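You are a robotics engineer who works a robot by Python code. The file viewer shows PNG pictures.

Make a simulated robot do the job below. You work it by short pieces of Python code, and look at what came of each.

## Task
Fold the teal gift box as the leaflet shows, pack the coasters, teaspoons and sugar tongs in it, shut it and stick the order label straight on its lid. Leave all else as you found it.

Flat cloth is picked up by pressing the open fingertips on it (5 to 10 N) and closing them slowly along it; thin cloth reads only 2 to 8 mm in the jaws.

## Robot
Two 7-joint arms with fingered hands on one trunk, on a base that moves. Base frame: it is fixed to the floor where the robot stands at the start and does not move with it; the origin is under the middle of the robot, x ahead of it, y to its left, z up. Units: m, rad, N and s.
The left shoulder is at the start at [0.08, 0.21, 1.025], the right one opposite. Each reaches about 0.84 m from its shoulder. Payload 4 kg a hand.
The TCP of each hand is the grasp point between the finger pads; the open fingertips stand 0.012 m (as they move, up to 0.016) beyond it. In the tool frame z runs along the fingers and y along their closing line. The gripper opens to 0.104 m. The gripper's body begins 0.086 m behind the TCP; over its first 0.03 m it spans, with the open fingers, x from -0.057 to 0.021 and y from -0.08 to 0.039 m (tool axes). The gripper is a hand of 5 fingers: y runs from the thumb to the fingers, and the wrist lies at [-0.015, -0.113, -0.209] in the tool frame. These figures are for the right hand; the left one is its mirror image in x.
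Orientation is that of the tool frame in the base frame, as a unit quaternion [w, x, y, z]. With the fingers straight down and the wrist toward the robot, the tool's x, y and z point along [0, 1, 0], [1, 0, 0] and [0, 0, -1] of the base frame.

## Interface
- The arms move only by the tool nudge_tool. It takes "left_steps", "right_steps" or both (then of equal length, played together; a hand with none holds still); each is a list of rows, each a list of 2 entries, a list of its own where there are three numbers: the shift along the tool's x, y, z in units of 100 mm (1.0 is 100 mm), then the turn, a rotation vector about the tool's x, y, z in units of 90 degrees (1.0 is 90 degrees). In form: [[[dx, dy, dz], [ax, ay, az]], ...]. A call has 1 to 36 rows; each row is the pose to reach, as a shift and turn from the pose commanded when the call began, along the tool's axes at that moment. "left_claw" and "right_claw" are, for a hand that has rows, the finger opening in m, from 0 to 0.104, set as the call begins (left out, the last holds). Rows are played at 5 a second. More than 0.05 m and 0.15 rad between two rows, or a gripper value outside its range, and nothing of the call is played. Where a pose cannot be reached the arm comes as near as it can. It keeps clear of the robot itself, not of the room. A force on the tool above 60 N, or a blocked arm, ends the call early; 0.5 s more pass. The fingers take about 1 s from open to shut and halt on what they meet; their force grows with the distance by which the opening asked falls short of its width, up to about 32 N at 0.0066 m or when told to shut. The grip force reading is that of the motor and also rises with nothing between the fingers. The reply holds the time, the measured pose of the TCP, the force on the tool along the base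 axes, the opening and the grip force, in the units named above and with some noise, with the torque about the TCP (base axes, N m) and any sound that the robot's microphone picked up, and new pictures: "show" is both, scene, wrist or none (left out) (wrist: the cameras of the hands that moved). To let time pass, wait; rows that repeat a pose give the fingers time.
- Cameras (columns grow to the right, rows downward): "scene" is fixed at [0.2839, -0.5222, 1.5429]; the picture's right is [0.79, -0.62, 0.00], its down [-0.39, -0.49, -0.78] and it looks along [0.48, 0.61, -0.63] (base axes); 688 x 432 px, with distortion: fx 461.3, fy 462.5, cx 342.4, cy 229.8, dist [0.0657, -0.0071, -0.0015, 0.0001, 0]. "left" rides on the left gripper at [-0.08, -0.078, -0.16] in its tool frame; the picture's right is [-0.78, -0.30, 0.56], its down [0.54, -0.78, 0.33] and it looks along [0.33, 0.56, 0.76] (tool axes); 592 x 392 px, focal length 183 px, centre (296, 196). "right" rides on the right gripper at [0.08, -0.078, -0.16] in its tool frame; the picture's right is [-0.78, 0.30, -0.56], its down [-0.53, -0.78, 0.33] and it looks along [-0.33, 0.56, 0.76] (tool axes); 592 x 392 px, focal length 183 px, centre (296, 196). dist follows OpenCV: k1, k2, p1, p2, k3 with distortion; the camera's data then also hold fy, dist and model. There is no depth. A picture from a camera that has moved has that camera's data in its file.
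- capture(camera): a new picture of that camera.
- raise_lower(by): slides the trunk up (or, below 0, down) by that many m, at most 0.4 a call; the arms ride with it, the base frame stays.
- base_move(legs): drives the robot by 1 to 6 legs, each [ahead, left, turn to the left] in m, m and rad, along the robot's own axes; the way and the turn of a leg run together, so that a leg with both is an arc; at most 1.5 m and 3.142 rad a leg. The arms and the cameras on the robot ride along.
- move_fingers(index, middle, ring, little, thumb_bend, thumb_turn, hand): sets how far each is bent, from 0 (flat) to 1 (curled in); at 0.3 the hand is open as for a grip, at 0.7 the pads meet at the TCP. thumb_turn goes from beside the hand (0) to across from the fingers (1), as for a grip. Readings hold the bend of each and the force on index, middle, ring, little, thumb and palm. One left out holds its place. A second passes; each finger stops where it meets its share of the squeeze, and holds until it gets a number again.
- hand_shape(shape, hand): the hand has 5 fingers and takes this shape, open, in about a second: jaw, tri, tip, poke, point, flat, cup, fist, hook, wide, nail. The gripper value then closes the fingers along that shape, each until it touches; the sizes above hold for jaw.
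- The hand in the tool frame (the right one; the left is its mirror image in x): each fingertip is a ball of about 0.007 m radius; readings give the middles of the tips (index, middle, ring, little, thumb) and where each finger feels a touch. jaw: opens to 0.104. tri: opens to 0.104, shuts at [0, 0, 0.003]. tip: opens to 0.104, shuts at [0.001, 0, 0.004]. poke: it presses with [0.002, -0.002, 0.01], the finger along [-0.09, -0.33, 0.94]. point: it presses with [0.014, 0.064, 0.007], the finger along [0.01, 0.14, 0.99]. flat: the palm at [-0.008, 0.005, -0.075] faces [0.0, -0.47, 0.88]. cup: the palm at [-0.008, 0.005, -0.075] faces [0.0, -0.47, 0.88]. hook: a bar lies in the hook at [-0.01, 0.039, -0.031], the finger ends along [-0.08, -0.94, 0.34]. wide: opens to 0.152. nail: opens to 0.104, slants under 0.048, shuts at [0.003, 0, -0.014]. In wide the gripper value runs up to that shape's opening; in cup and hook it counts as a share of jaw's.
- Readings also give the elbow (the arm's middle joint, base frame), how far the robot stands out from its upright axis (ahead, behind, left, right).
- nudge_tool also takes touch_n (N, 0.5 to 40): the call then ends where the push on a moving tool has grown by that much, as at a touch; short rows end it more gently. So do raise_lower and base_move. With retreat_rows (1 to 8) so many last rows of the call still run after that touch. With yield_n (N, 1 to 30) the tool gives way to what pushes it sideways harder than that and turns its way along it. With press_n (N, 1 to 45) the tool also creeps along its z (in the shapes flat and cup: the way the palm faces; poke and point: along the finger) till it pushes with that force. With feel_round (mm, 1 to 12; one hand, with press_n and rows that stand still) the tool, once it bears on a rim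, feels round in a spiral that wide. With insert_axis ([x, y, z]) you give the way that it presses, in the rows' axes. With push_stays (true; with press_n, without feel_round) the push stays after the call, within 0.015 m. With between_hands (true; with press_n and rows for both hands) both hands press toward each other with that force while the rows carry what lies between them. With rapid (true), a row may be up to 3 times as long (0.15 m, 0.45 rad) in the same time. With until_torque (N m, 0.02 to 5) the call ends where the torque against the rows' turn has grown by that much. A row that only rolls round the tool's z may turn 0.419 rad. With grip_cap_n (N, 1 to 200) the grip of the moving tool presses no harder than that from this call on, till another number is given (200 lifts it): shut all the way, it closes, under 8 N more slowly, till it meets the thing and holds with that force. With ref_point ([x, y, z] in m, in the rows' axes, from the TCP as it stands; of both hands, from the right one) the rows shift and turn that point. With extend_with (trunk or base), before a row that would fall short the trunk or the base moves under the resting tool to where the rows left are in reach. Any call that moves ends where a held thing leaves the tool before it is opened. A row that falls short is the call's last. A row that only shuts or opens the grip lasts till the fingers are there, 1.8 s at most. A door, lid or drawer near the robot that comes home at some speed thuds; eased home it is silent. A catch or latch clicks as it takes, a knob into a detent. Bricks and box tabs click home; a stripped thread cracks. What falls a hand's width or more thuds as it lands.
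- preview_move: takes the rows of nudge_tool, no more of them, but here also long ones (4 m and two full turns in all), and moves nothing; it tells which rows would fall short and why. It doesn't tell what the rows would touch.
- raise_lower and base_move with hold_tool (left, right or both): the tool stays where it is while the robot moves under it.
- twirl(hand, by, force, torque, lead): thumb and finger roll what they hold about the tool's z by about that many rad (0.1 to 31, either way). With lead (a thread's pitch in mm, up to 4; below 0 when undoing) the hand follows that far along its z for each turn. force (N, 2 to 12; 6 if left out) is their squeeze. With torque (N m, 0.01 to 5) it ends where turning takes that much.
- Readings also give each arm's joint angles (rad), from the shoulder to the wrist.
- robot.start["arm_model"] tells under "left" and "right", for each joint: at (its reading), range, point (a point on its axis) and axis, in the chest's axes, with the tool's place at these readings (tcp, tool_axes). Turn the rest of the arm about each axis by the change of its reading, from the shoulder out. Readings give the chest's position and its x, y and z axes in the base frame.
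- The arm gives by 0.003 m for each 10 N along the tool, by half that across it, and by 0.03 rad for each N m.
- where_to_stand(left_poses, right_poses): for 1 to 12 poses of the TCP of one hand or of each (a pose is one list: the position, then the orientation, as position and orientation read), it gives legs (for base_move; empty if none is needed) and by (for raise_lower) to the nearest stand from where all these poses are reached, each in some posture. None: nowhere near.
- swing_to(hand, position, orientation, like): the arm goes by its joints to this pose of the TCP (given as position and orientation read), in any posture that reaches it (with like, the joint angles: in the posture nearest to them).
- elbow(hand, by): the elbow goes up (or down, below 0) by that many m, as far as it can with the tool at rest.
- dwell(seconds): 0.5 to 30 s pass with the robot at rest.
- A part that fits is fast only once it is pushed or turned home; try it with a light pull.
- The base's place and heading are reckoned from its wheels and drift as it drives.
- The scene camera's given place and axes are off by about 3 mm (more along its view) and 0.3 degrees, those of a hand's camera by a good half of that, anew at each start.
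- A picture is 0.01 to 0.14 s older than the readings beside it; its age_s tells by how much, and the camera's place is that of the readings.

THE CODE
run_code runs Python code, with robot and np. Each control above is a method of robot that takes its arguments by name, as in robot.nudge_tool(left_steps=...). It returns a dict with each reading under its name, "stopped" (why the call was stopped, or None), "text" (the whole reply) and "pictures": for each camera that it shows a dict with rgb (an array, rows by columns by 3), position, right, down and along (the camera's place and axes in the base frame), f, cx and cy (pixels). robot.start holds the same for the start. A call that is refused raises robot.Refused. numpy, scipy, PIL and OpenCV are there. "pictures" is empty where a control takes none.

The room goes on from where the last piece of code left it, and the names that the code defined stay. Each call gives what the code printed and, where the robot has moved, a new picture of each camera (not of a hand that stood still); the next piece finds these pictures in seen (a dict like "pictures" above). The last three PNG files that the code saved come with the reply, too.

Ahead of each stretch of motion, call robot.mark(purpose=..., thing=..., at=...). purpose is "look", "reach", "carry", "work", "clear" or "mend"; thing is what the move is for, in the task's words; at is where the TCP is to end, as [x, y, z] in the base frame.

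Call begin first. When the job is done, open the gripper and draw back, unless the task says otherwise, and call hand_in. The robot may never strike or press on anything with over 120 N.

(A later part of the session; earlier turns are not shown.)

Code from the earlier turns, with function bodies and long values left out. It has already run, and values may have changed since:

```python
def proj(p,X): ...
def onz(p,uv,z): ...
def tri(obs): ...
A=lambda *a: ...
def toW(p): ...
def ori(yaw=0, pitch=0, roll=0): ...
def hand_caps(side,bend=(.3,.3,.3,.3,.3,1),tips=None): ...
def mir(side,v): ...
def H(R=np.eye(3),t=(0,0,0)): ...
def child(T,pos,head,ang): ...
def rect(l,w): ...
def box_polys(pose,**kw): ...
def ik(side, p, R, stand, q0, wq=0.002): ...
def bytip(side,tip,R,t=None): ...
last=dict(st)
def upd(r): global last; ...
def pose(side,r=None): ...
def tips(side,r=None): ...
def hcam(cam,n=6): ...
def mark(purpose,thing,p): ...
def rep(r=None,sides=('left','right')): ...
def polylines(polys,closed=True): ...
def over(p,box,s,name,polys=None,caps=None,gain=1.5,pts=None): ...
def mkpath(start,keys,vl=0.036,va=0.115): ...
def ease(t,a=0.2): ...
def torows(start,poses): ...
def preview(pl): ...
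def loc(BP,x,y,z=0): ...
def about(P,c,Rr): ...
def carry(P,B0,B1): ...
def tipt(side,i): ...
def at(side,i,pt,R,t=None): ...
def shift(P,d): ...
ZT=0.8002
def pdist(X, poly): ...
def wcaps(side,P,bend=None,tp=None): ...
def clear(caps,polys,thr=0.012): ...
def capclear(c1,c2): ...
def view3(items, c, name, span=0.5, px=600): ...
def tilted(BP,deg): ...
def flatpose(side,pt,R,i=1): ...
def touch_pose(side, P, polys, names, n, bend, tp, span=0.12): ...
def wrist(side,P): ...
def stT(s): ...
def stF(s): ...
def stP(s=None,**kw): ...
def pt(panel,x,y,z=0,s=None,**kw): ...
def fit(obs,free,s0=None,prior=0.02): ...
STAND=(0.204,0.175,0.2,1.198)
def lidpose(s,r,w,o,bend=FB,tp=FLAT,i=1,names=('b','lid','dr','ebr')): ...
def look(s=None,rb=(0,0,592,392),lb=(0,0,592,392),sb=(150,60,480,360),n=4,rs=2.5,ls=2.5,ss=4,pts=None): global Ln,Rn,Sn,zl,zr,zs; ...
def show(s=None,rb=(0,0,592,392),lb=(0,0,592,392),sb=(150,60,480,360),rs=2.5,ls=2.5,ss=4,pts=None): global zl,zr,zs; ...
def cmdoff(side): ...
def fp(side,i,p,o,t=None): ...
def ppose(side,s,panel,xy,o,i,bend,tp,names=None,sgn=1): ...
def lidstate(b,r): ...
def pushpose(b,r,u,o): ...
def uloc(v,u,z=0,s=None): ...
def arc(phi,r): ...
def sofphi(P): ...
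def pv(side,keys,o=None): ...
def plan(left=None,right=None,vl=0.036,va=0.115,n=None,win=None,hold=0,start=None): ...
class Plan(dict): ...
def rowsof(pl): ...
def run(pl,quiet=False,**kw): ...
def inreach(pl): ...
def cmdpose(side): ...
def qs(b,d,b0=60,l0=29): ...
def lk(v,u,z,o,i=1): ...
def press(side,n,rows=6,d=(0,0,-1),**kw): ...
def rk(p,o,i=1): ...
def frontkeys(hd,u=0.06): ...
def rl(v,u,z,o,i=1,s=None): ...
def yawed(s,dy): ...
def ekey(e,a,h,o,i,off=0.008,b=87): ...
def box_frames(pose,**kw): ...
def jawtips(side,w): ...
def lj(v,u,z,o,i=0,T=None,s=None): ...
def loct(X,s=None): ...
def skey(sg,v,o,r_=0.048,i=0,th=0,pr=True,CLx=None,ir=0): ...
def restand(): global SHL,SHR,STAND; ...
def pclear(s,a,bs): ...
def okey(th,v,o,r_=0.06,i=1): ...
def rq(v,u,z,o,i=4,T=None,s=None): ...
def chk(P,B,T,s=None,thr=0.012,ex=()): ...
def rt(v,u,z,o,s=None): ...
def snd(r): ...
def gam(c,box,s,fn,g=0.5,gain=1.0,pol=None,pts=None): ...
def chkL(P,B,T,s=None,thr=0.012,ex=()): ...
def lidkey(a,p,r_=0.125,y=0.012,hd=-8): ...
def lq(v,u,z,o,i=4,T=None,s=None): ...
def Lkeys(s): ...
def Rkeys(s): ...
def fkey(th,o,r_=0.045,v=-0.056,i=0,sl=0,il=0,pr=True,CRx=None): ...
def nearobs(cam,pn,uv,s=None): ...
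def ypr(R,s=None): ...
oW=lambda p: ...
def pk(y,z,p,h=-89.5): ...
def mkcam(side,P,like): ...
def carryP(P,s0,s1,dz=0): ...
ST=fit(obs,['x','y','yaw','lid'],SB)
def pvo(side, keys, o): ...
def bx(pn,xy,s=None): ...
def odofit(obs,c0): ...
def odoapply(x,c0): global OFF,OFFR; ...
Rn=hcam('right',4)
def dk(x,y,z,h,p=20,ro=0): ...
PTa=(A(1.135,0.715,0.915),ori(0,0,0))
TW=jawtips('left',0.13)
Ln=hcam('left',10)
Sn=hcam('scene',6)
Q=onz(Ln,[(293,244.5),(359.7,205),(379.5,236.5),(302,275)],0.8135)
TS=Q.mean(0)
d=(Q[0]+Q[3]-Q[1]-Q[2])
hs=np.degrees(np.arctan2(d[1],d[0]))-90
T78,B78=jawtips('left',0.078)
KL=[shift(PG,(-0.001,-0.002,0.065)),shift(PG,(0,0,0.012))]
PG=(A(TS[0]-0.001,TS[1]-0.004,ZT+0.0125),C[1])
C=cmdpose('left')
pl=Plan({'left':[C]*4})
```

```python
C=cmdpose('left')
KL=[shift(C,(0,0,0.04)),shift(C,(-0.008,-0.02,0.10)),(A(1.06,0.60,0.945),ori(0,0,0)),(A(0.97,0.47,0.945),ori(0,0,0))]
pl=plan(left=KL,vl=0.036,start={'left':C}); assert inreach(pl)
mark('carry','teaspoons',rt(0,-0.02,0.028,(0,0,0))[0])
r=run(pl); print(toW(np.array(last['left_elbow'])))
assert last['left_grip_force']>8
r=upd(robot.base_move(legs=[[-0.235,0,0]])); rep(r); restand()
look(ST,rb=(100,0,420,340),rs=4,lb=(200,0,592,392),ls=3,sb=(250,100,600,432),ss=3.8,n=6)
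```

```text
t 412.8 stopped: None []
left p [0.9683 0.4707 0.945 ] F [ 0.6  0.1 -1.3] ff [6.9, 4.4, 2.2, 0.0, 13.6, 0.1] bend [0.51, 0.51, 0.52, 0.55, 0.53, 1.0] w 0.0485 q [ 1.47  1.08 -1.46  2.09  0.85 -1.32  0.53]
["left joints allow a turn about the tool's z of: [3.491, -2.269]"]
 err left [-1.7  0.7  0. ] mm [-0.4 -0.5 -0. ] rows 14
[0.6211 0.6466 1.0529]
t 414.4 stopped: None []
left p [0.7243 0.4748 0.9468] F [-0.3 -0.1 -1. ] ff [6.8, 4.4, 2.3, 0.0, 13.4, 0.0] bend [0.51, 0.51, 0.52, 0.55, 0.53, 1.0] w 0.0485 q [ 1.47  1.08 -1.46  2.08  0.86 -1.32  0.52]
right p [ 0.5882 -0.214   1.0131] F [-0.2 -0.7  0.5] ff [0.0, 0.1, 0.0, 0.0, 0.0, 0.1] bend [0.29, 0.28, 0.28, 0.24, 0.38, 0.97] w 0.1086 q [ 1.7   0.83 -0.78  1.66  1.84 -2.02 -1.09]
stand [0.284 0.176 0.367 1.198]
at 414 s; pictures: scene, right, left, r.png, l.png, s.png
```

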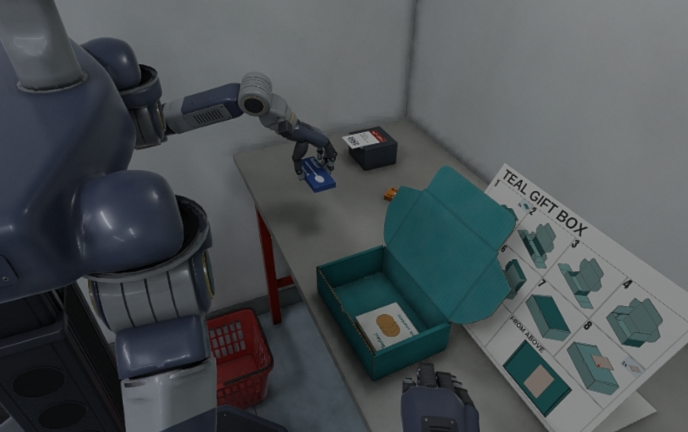

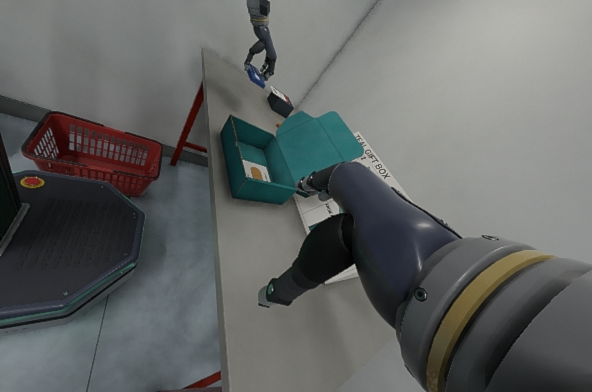

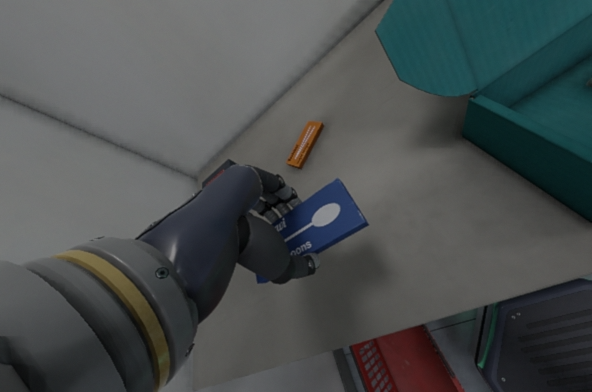

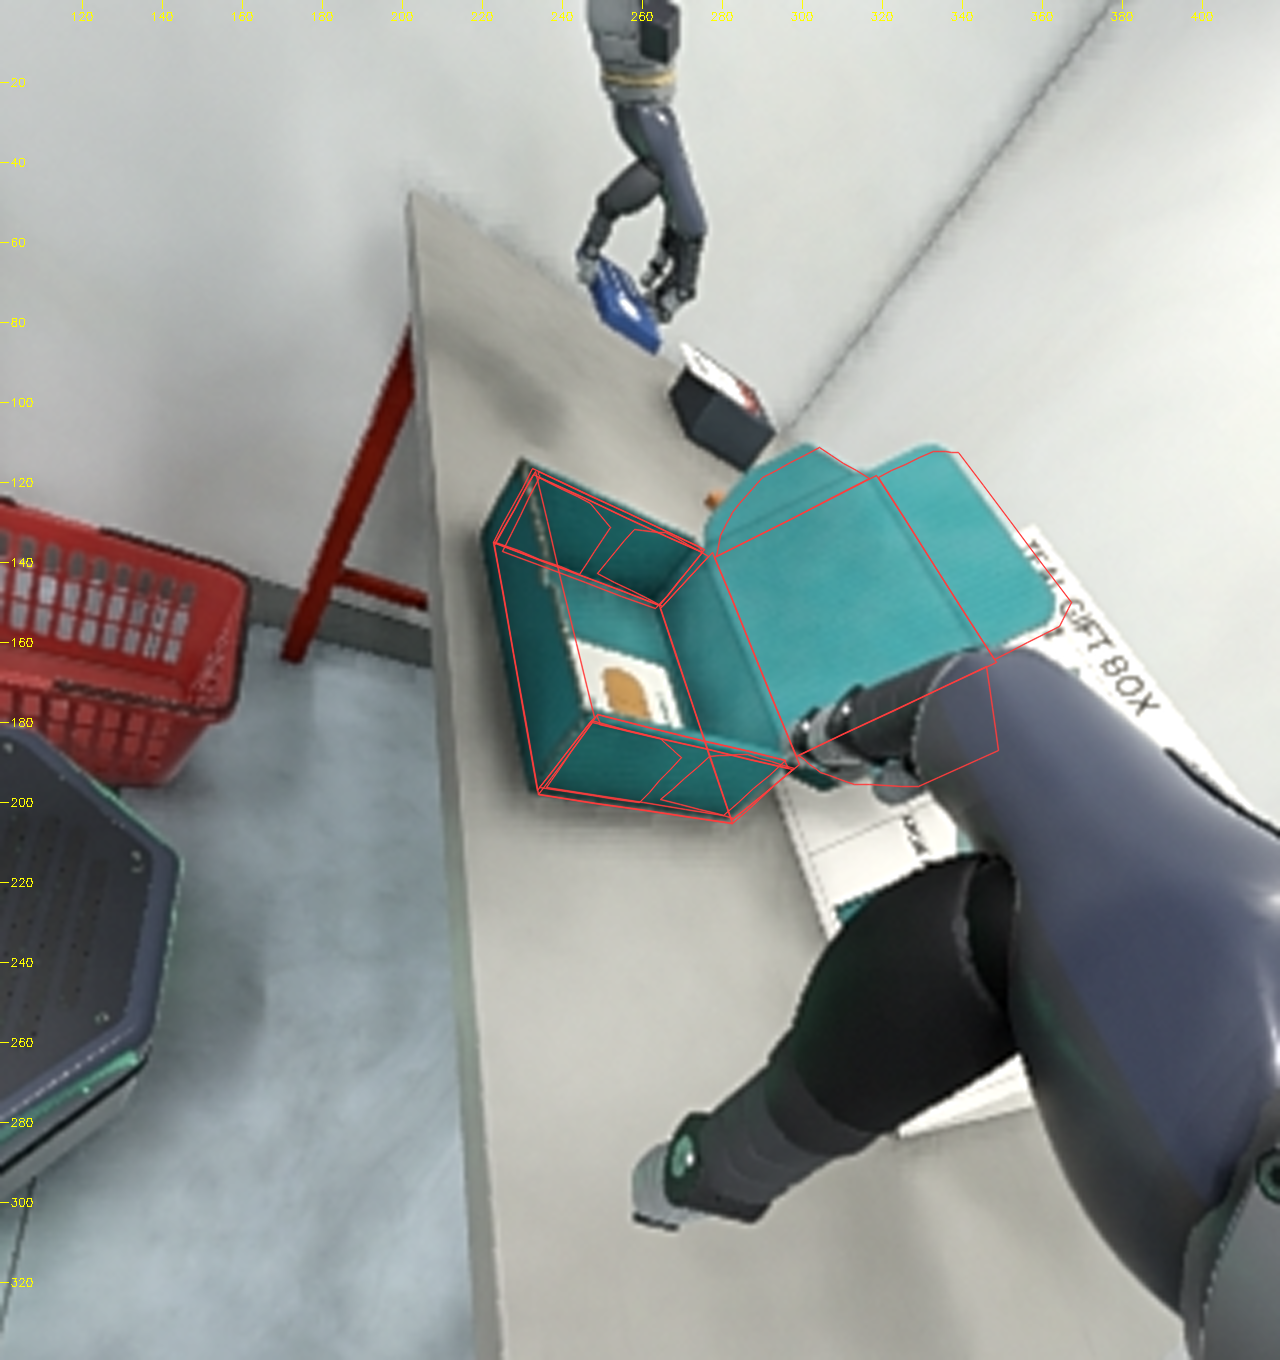

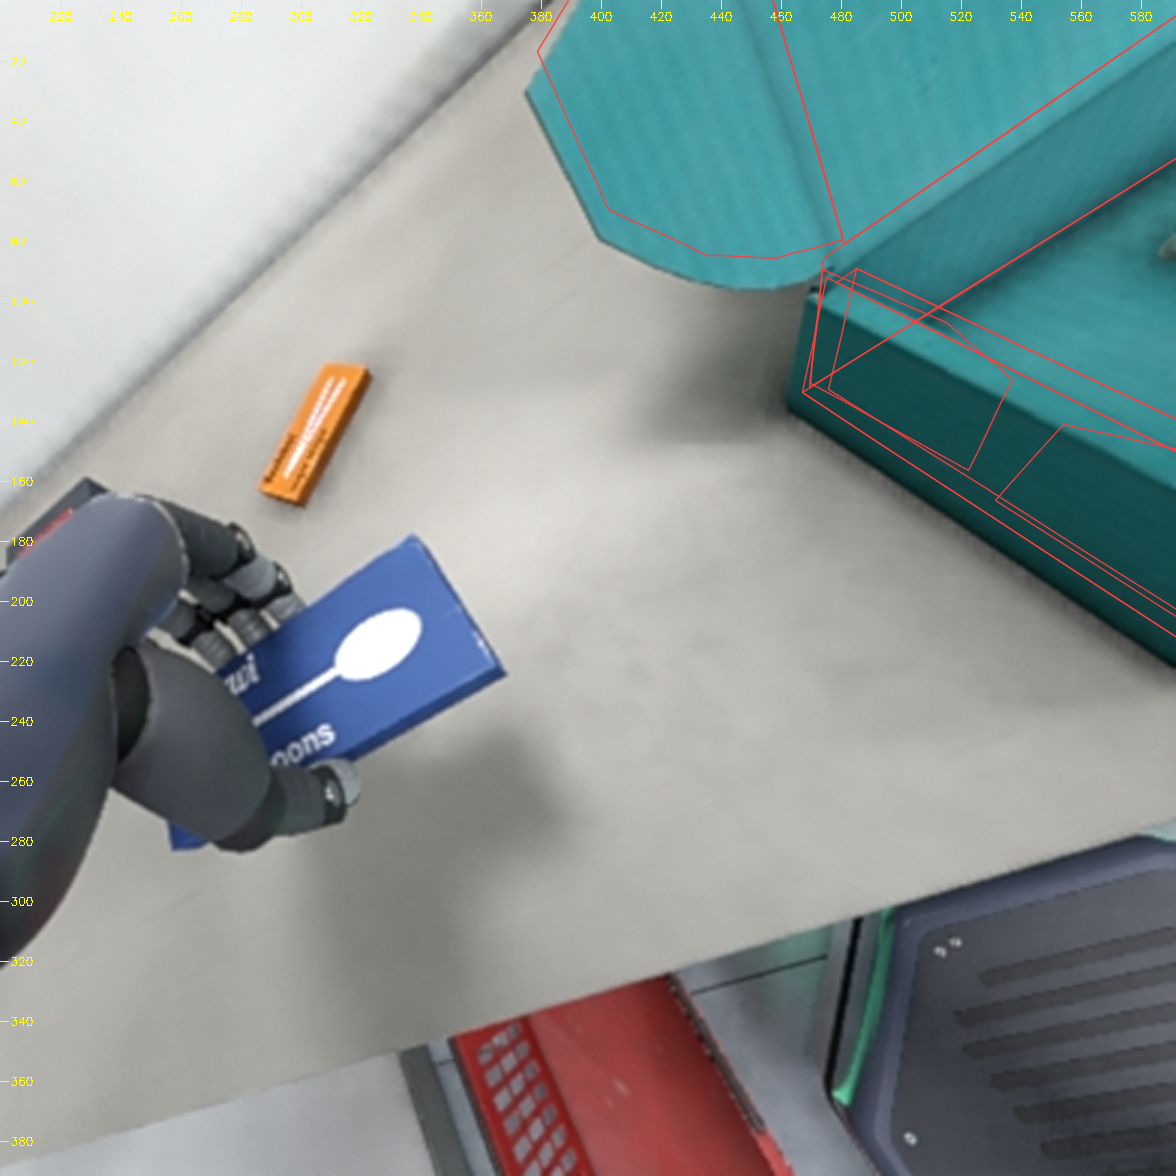

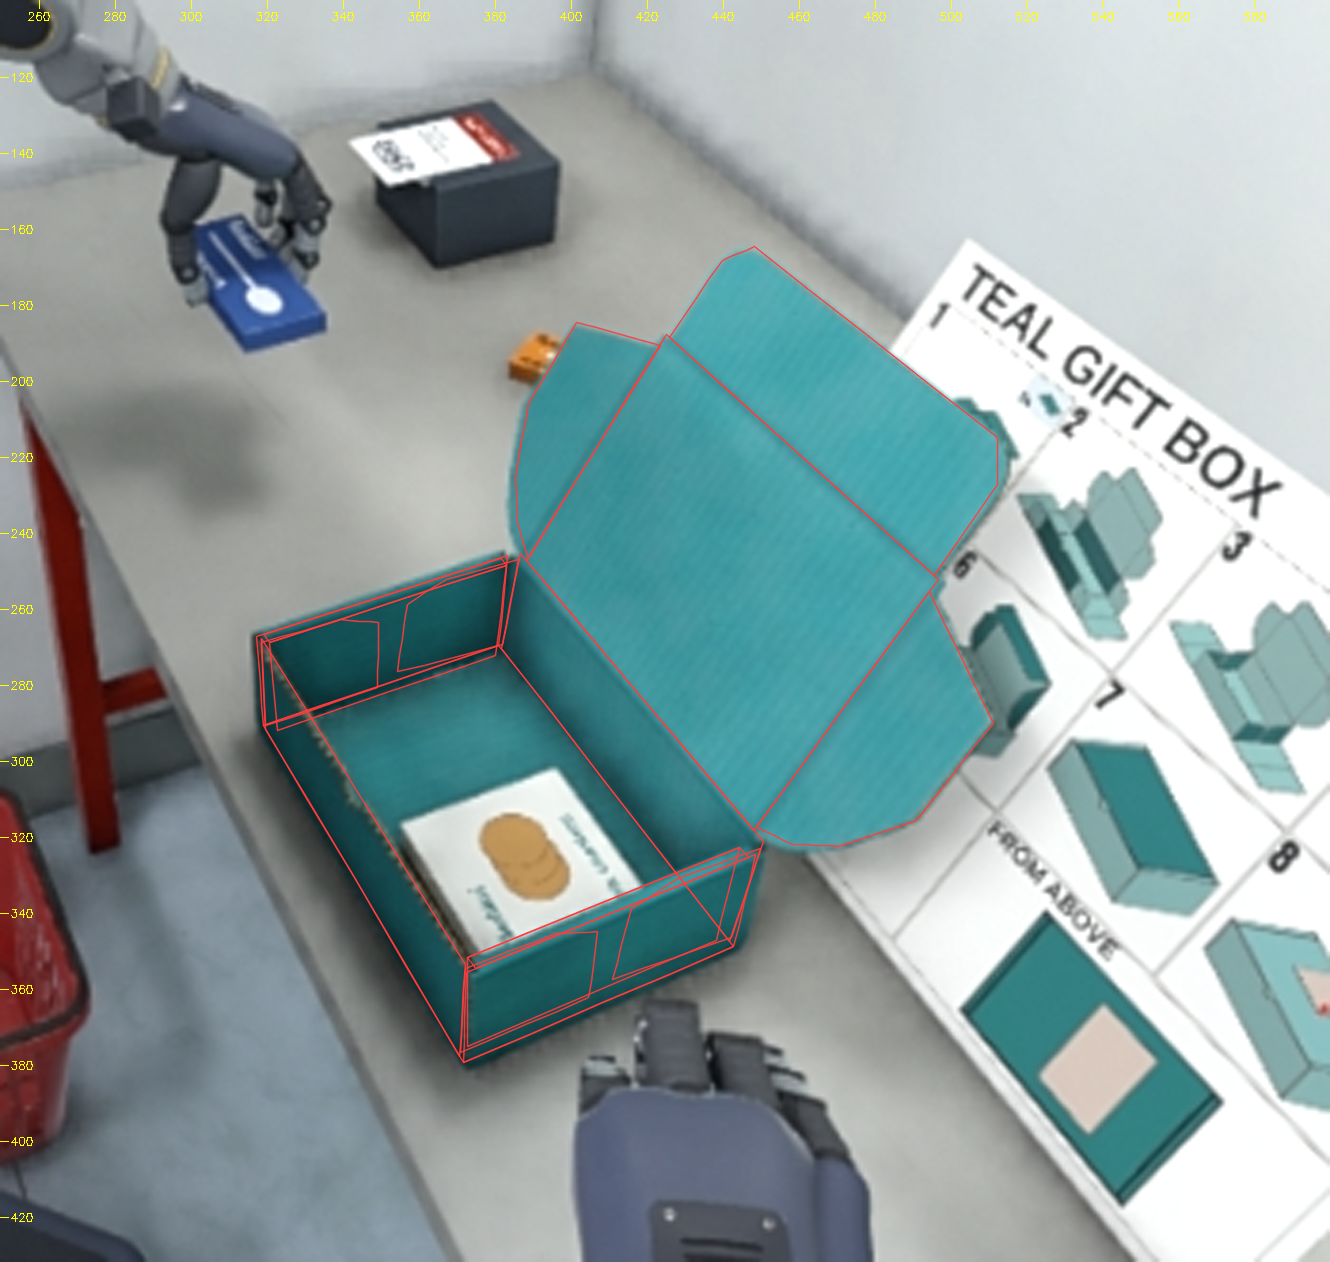

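```python
import inspect
look(n=6); rep()
```

```text
t 414.4 stopped: None []
left p [0.7243 0.4748 0.9468] F [-0.3 -0.1 -1. ] ff [6.8, 4.4, 2.3, 0.0, 13.4, 0.0] bend [0.51, 0.51, 0.52, 0.55, 0.53, 1.0] w 0.0485 q [ 1.47  1.08 -1.46  2.08  0.86 -1.32  0.52]
right p [ 0.5882 -0.214   1.0131] F [-0.2 -0.7  0.5] ff [0.0, 0.1, 0.0, 0.0, 0.0, 0.1] bend [0.29, 0.28, 0.28, 0.24, 0.38, 0.97] w 0.1086 q [ 1.7   0.83 -0.78  1.66  1.84 -2.02 -1.09]
at 414 s; pictures: r.png, l.png, s.png
```

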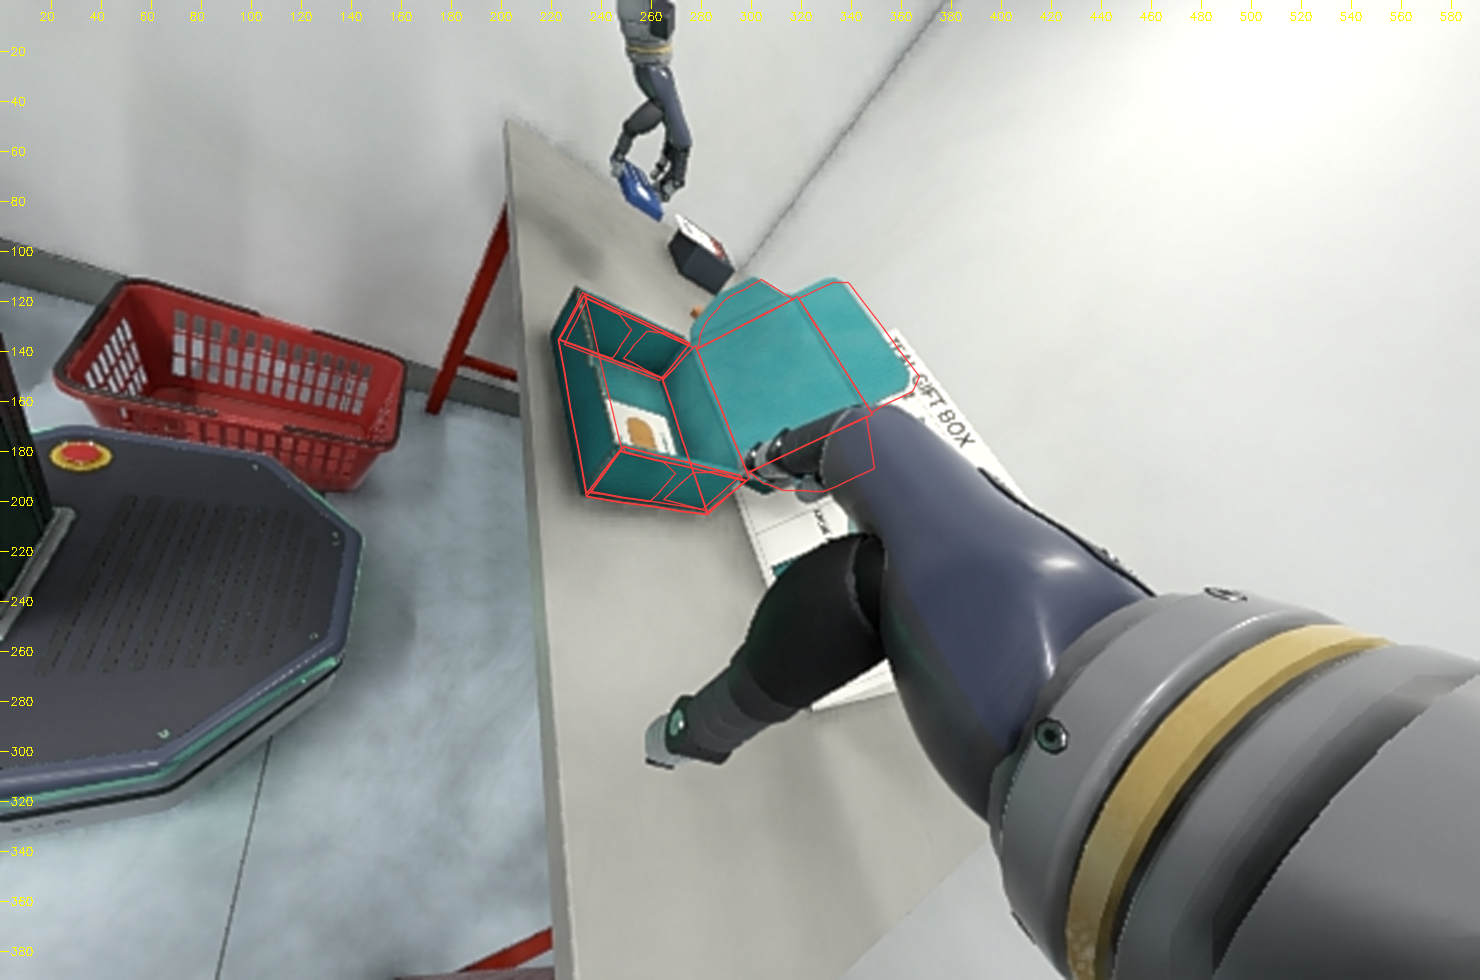

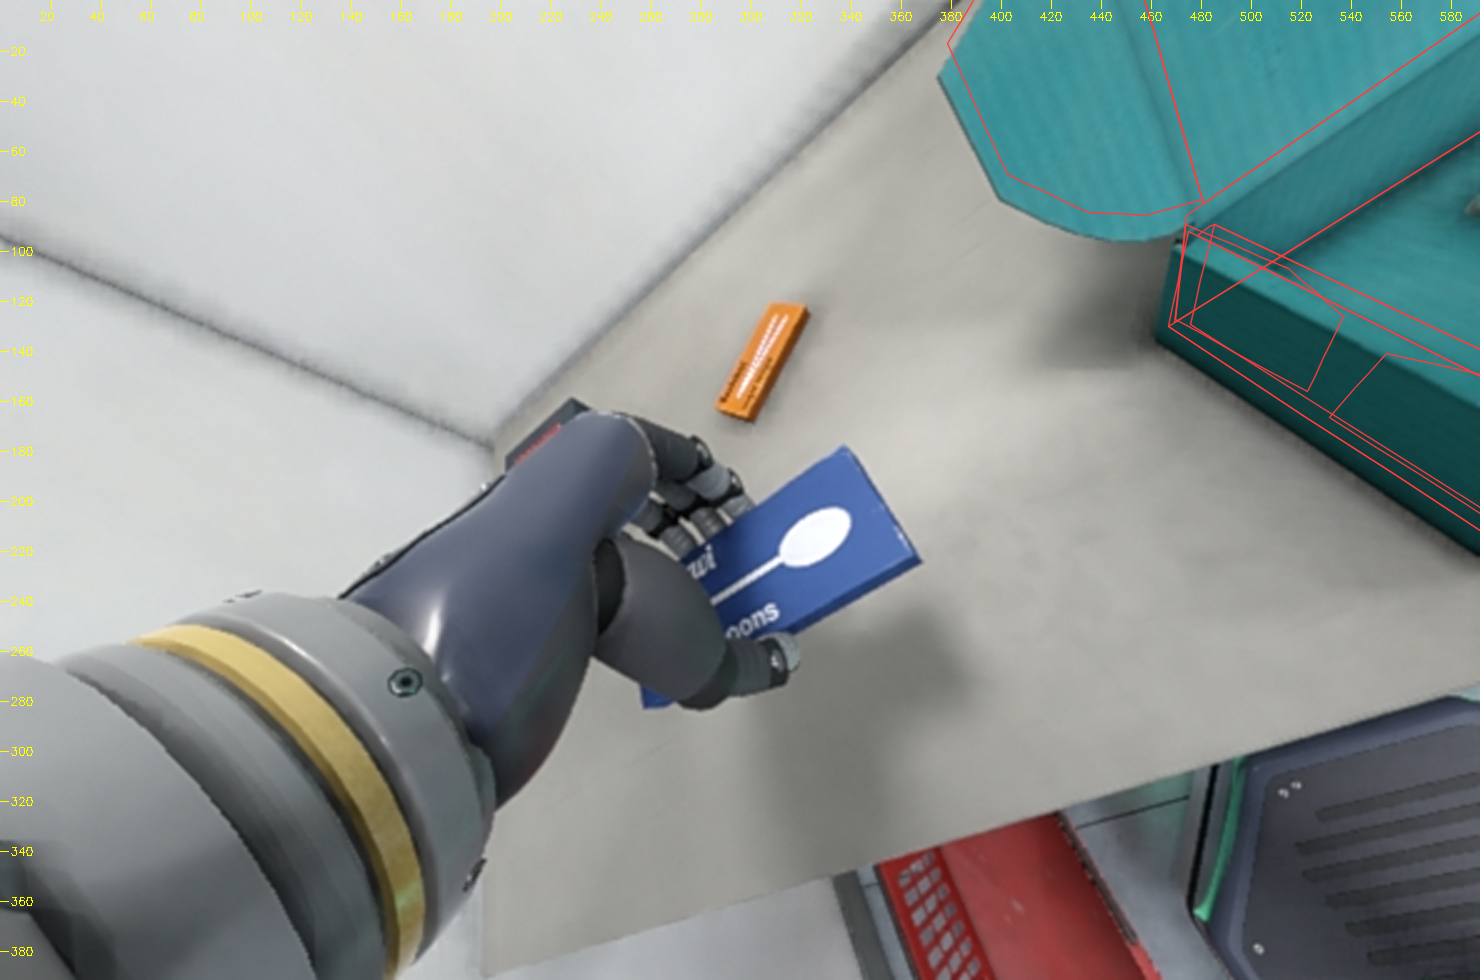

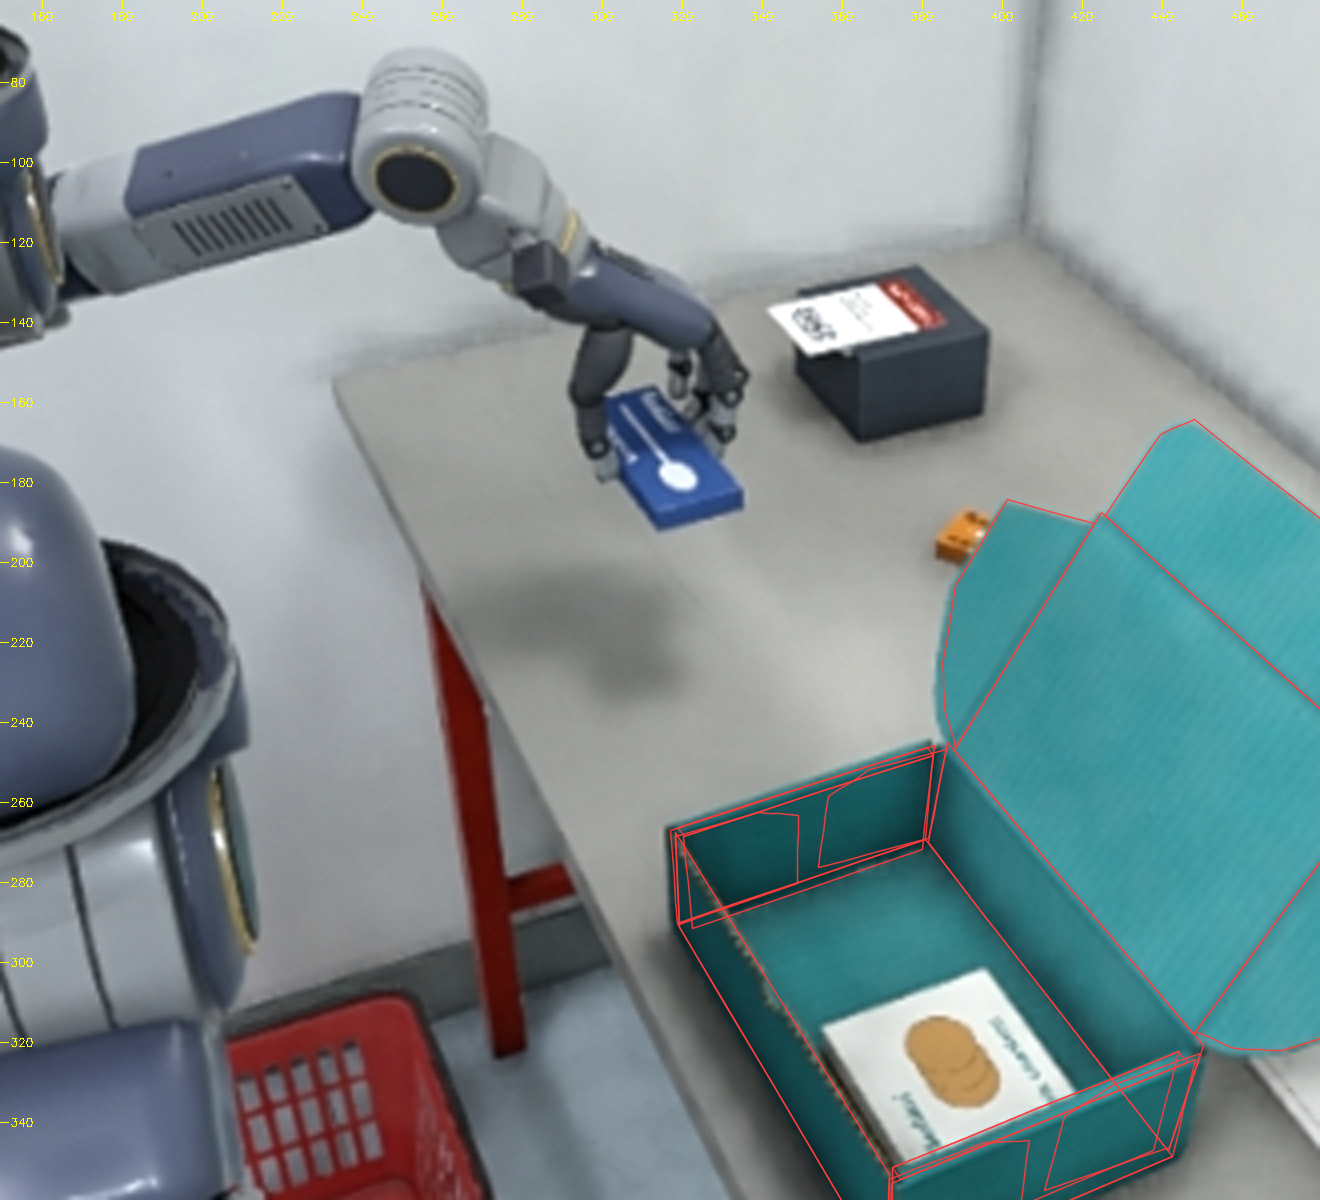

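```python
gam(Rn,(205,95,385,225),8,'r.png',g=0.6,gain=1.2,pol=stP())
gam(Ln,(360,0,592,240),5,'l.png',g=0.6,gain=1.4,pol=stP())
for k,v in stF(ST).items(): print(k,np.round(np.array(v[1]),4).tolist())
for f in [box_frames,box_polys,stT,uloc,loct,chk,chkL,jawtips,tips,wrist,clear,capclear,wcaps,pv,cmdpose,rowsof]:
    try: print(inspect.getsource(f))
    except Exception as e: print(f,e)
```

```text
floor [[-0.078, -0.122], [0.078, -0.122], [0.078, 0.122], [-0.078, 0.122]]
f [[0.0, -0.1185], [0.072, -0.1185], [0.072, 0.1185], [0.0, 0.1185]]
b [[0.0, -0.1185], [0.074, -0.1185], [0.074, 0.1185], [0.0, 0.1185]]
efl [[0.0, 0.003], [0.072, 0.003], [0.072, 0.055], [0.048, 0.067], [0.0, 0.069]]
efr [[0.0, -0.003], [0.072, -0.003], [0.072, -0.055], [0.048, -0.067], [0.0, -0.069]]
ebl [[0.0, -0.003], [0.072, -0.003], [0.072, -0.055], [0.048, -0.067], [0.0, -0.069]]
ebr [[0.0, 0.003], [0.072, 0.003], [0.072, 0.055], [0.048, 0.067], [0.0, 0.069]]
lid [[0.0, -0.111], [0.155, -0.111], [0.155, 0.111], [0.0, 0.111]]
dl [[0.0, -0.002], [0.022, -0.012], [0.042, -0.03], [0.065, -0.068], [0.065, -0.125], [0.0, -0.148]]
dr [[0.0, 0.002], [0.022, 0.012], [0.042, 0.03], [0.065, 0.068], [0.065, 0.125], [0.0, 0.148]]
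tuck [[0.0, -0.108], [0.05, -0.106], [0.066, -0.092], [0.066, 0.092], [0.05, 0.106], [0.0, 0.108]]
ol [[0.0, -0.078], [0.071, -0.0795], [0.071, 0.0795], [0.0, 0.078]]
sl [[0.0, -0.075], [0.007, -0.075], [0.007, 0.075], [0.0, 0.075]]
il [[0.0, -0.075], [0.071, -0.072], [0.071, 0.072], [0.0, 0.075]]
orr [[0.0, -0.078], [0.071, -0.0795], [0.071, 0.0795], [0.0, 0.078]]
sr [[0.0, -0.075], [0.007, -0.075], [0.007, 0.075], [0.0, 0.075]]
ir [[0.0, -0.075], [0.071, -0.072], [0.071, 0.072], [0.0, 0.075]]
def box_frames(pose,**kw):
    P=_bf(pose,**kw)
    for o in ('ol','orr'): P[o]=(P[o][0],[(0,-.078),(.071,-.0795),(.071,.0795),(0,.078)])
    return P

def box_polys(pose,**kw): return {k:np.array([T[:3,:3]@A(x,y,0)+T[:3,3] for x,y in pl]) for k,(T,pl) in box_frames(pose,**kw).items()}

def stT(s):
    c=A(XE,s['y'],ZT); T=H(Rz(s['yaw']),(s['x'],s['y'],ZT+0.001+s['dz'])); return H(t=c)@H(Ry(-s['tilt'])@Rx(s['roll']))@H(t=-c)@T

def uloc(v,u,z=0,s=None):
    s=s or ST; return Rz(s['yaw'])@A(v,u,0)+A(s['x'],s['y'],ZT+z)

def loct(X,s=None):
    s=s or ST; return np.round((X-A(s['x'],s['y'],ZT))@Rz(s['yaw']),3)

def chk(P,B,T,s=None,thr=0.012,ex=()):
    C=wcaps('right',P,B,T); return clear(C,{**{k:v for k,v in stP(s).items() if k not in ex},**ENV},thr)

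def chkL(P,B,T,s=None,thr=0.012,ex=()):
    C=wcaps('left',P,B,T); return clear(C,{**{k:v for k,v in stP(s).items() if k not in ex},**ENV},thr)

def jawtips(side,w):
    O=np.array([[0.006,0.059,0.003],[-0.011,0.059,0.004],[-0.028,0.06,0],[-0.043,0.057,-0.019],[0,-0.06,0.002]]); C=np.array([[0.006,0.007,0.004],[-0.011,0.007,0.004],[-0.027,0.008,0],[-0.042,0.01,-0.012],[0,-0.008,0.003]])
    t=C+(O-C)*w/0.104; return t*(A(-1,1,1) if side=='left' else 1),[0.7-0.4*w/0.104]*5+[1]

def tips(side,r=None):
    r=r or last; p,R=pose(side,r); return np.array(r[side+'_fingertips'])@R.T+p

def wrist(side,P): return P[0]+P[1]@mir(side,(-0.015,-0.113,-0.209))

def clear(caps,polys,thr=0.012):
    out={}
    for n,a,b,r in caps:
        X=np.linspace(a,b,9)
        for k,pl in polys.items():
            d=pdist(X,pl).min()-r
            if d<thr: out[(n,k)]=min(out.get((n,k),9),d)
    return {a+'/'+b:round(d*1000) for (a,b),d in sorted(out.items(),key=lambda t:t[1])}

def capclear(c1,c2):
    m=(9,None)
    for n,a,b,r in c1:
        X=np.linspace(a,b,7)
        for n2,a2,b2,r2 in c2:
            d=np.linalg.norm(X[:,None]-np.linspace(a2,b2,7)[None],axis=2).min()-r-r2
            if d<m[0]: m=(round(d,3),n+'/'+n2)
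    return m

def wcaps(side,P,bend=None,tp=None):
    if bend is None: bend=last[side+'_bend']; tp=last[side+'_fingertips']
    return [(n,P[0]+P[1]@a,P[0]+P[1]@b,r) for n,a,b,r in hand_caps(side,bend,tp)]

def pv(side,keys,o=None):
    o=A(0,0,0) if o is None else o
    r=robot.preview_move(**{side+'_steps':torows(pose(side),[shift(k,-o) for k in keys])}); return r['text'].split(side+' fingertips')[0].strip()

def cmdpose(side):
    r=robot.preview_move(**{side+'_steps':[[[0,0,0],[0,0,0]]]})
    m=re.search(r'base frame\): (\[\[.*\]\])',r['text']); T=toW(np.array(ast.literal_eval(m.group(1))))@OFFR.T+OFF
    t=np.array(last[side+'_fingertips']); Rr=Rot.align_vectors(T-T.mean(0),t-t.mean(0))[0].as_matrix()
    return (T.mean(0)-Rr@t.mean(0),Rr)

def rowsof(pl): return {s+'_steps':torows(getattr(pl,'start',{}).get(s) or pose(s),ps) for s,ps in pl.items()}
at 414 s; pictures: r.png, l.png
```

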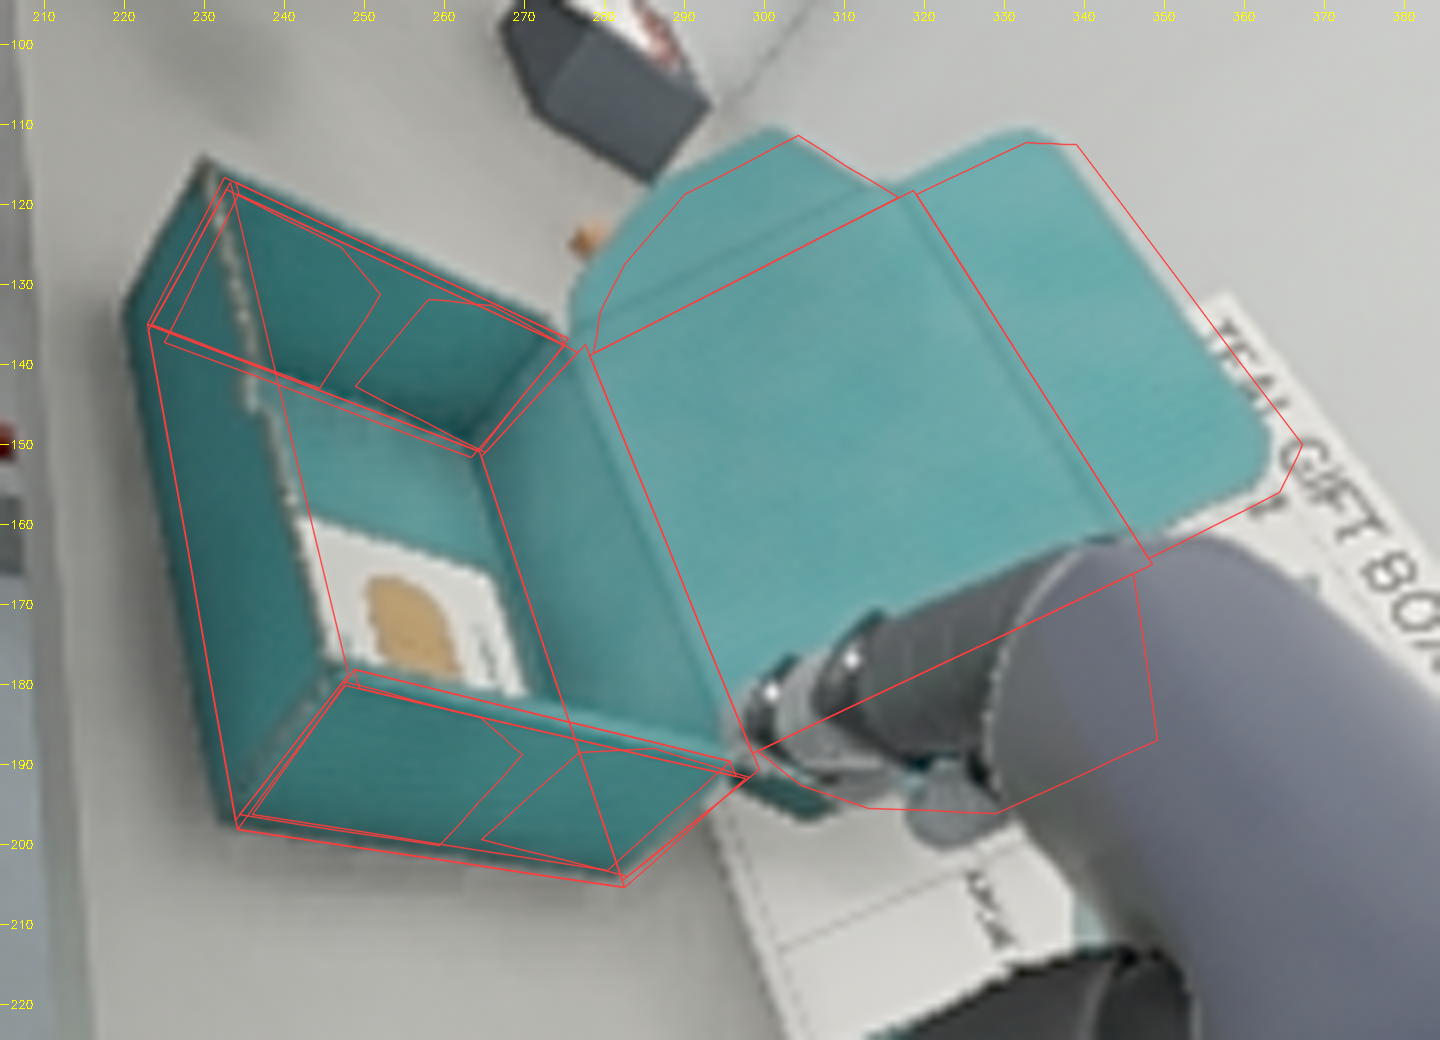

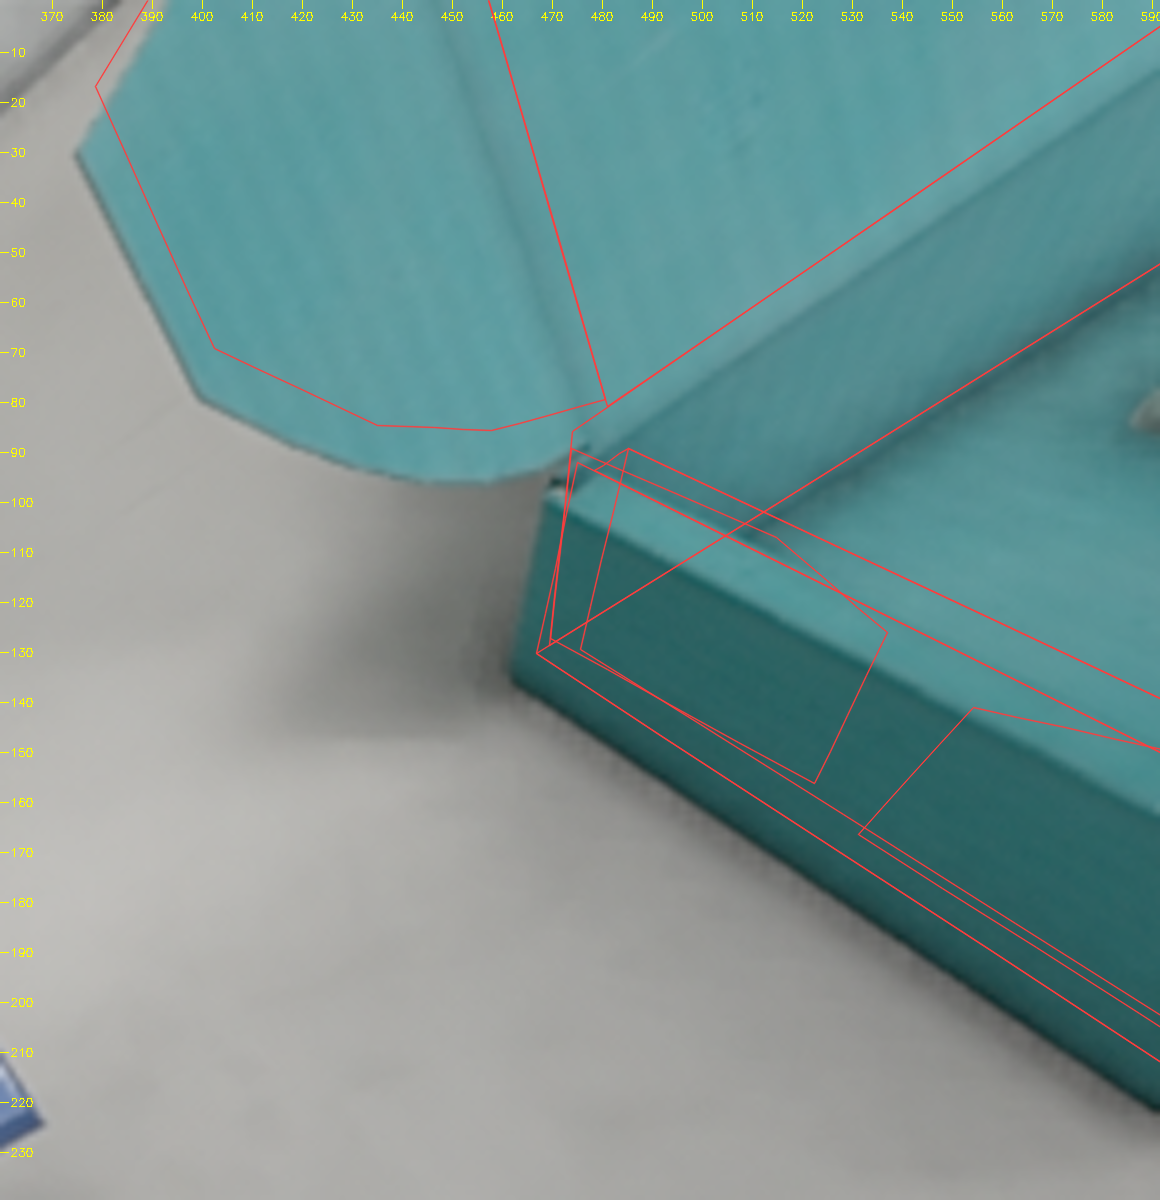

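```python
c0=A(STAND[0],STAND[1],0)
obs=[(Rn,bx('floor',(-0.0795,0.1235)),(219.7,134),1),(Rn,bx('floor',(-0.0795,-0.1235)),(232.2,197.5),1),(Rn,bx('floor',(0.0795,-0.1235)),(281.5,204.3),1),
(Rn,bx('dl',(0.065,-0.125)),(301,110.3),0.6),
(Ln,bx('floor',(0.0795,0.1235)),(461.7,135.8),0.6),(Ln,bx('dl',(0.065,-0.125)),(374.8,30),0.4),(Ln,bx('dl',(0.065,-0.068)),(399.5,79.5),0.4)]
for c,X,uv,w in obs: print(np.round(X,3),np.round(proj(c,X)[0],1),uv)
x=odofit(obs,c0)
xR=odofit(obs[:4],c0)
```

```text
[0.641 0.236 0.801] [222.4 134.6] (219.7, 134)
[ 0.649 -0.011  0.801] [233.7 198.6] (232.2, 197.5)
[ 0.807 -0.007  0.801] [283.1 206. ] (281.5, 204.3)
[0.868 0.295 0.983] [304.3 111.5] (301, 110.3)
[0.8   0.24  0.801] [464.9 130.4] (461.7, 135.8)
[0.868 0.295 0.983] [378.5  16.8] (374.8, 30)
[0.839 0.294 0.934] [402.4  69.3] (399.5, 79.5)
[ 5.85  2.02 -1.13] [1.3 0.8 0.8 1.  1.  1.4 0.6]
[ 6.62  2.2  -0.7 ] [0.8 0.4 0.4 0.9]
at 414 s; pictures: none, as the robot has not moved
```

```python
odoapply((x+xR)/2,c0)
look(n=6,rb=(205,40,385,225),rs=6,lb=(240,0,592,300),ls=4,sb=(280,110,480,380),ss=5,pts=np.r_[tips('left')])
print(pose('left'),ypr(pose('left')[1]))
for uv in [(308,121),(322,122),(299,165),(286,162)]: print(np.round(onz(Ln,uv,ZT+0.013),3))
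```

```text
stand [0.29  0.178 0.367 1.198]
(array([0.7353, 0.4698, 0.9468]), array([[ 0.0137,  0.9999,  0.0093],
       [ 0.9999, -0.0136, -0.0075],
       [-0.0074,  0.0094, -0.9999]])) [-2.5  0.5 -0.4]
[[1.045 0.413 0.813]]
[[1.008 0.388 0.813]]
[[0.944 0.481 0.813]]
[[0.979 0.508 0.813]]
at 414 s; pictures: r.png, l.png, s.png
```

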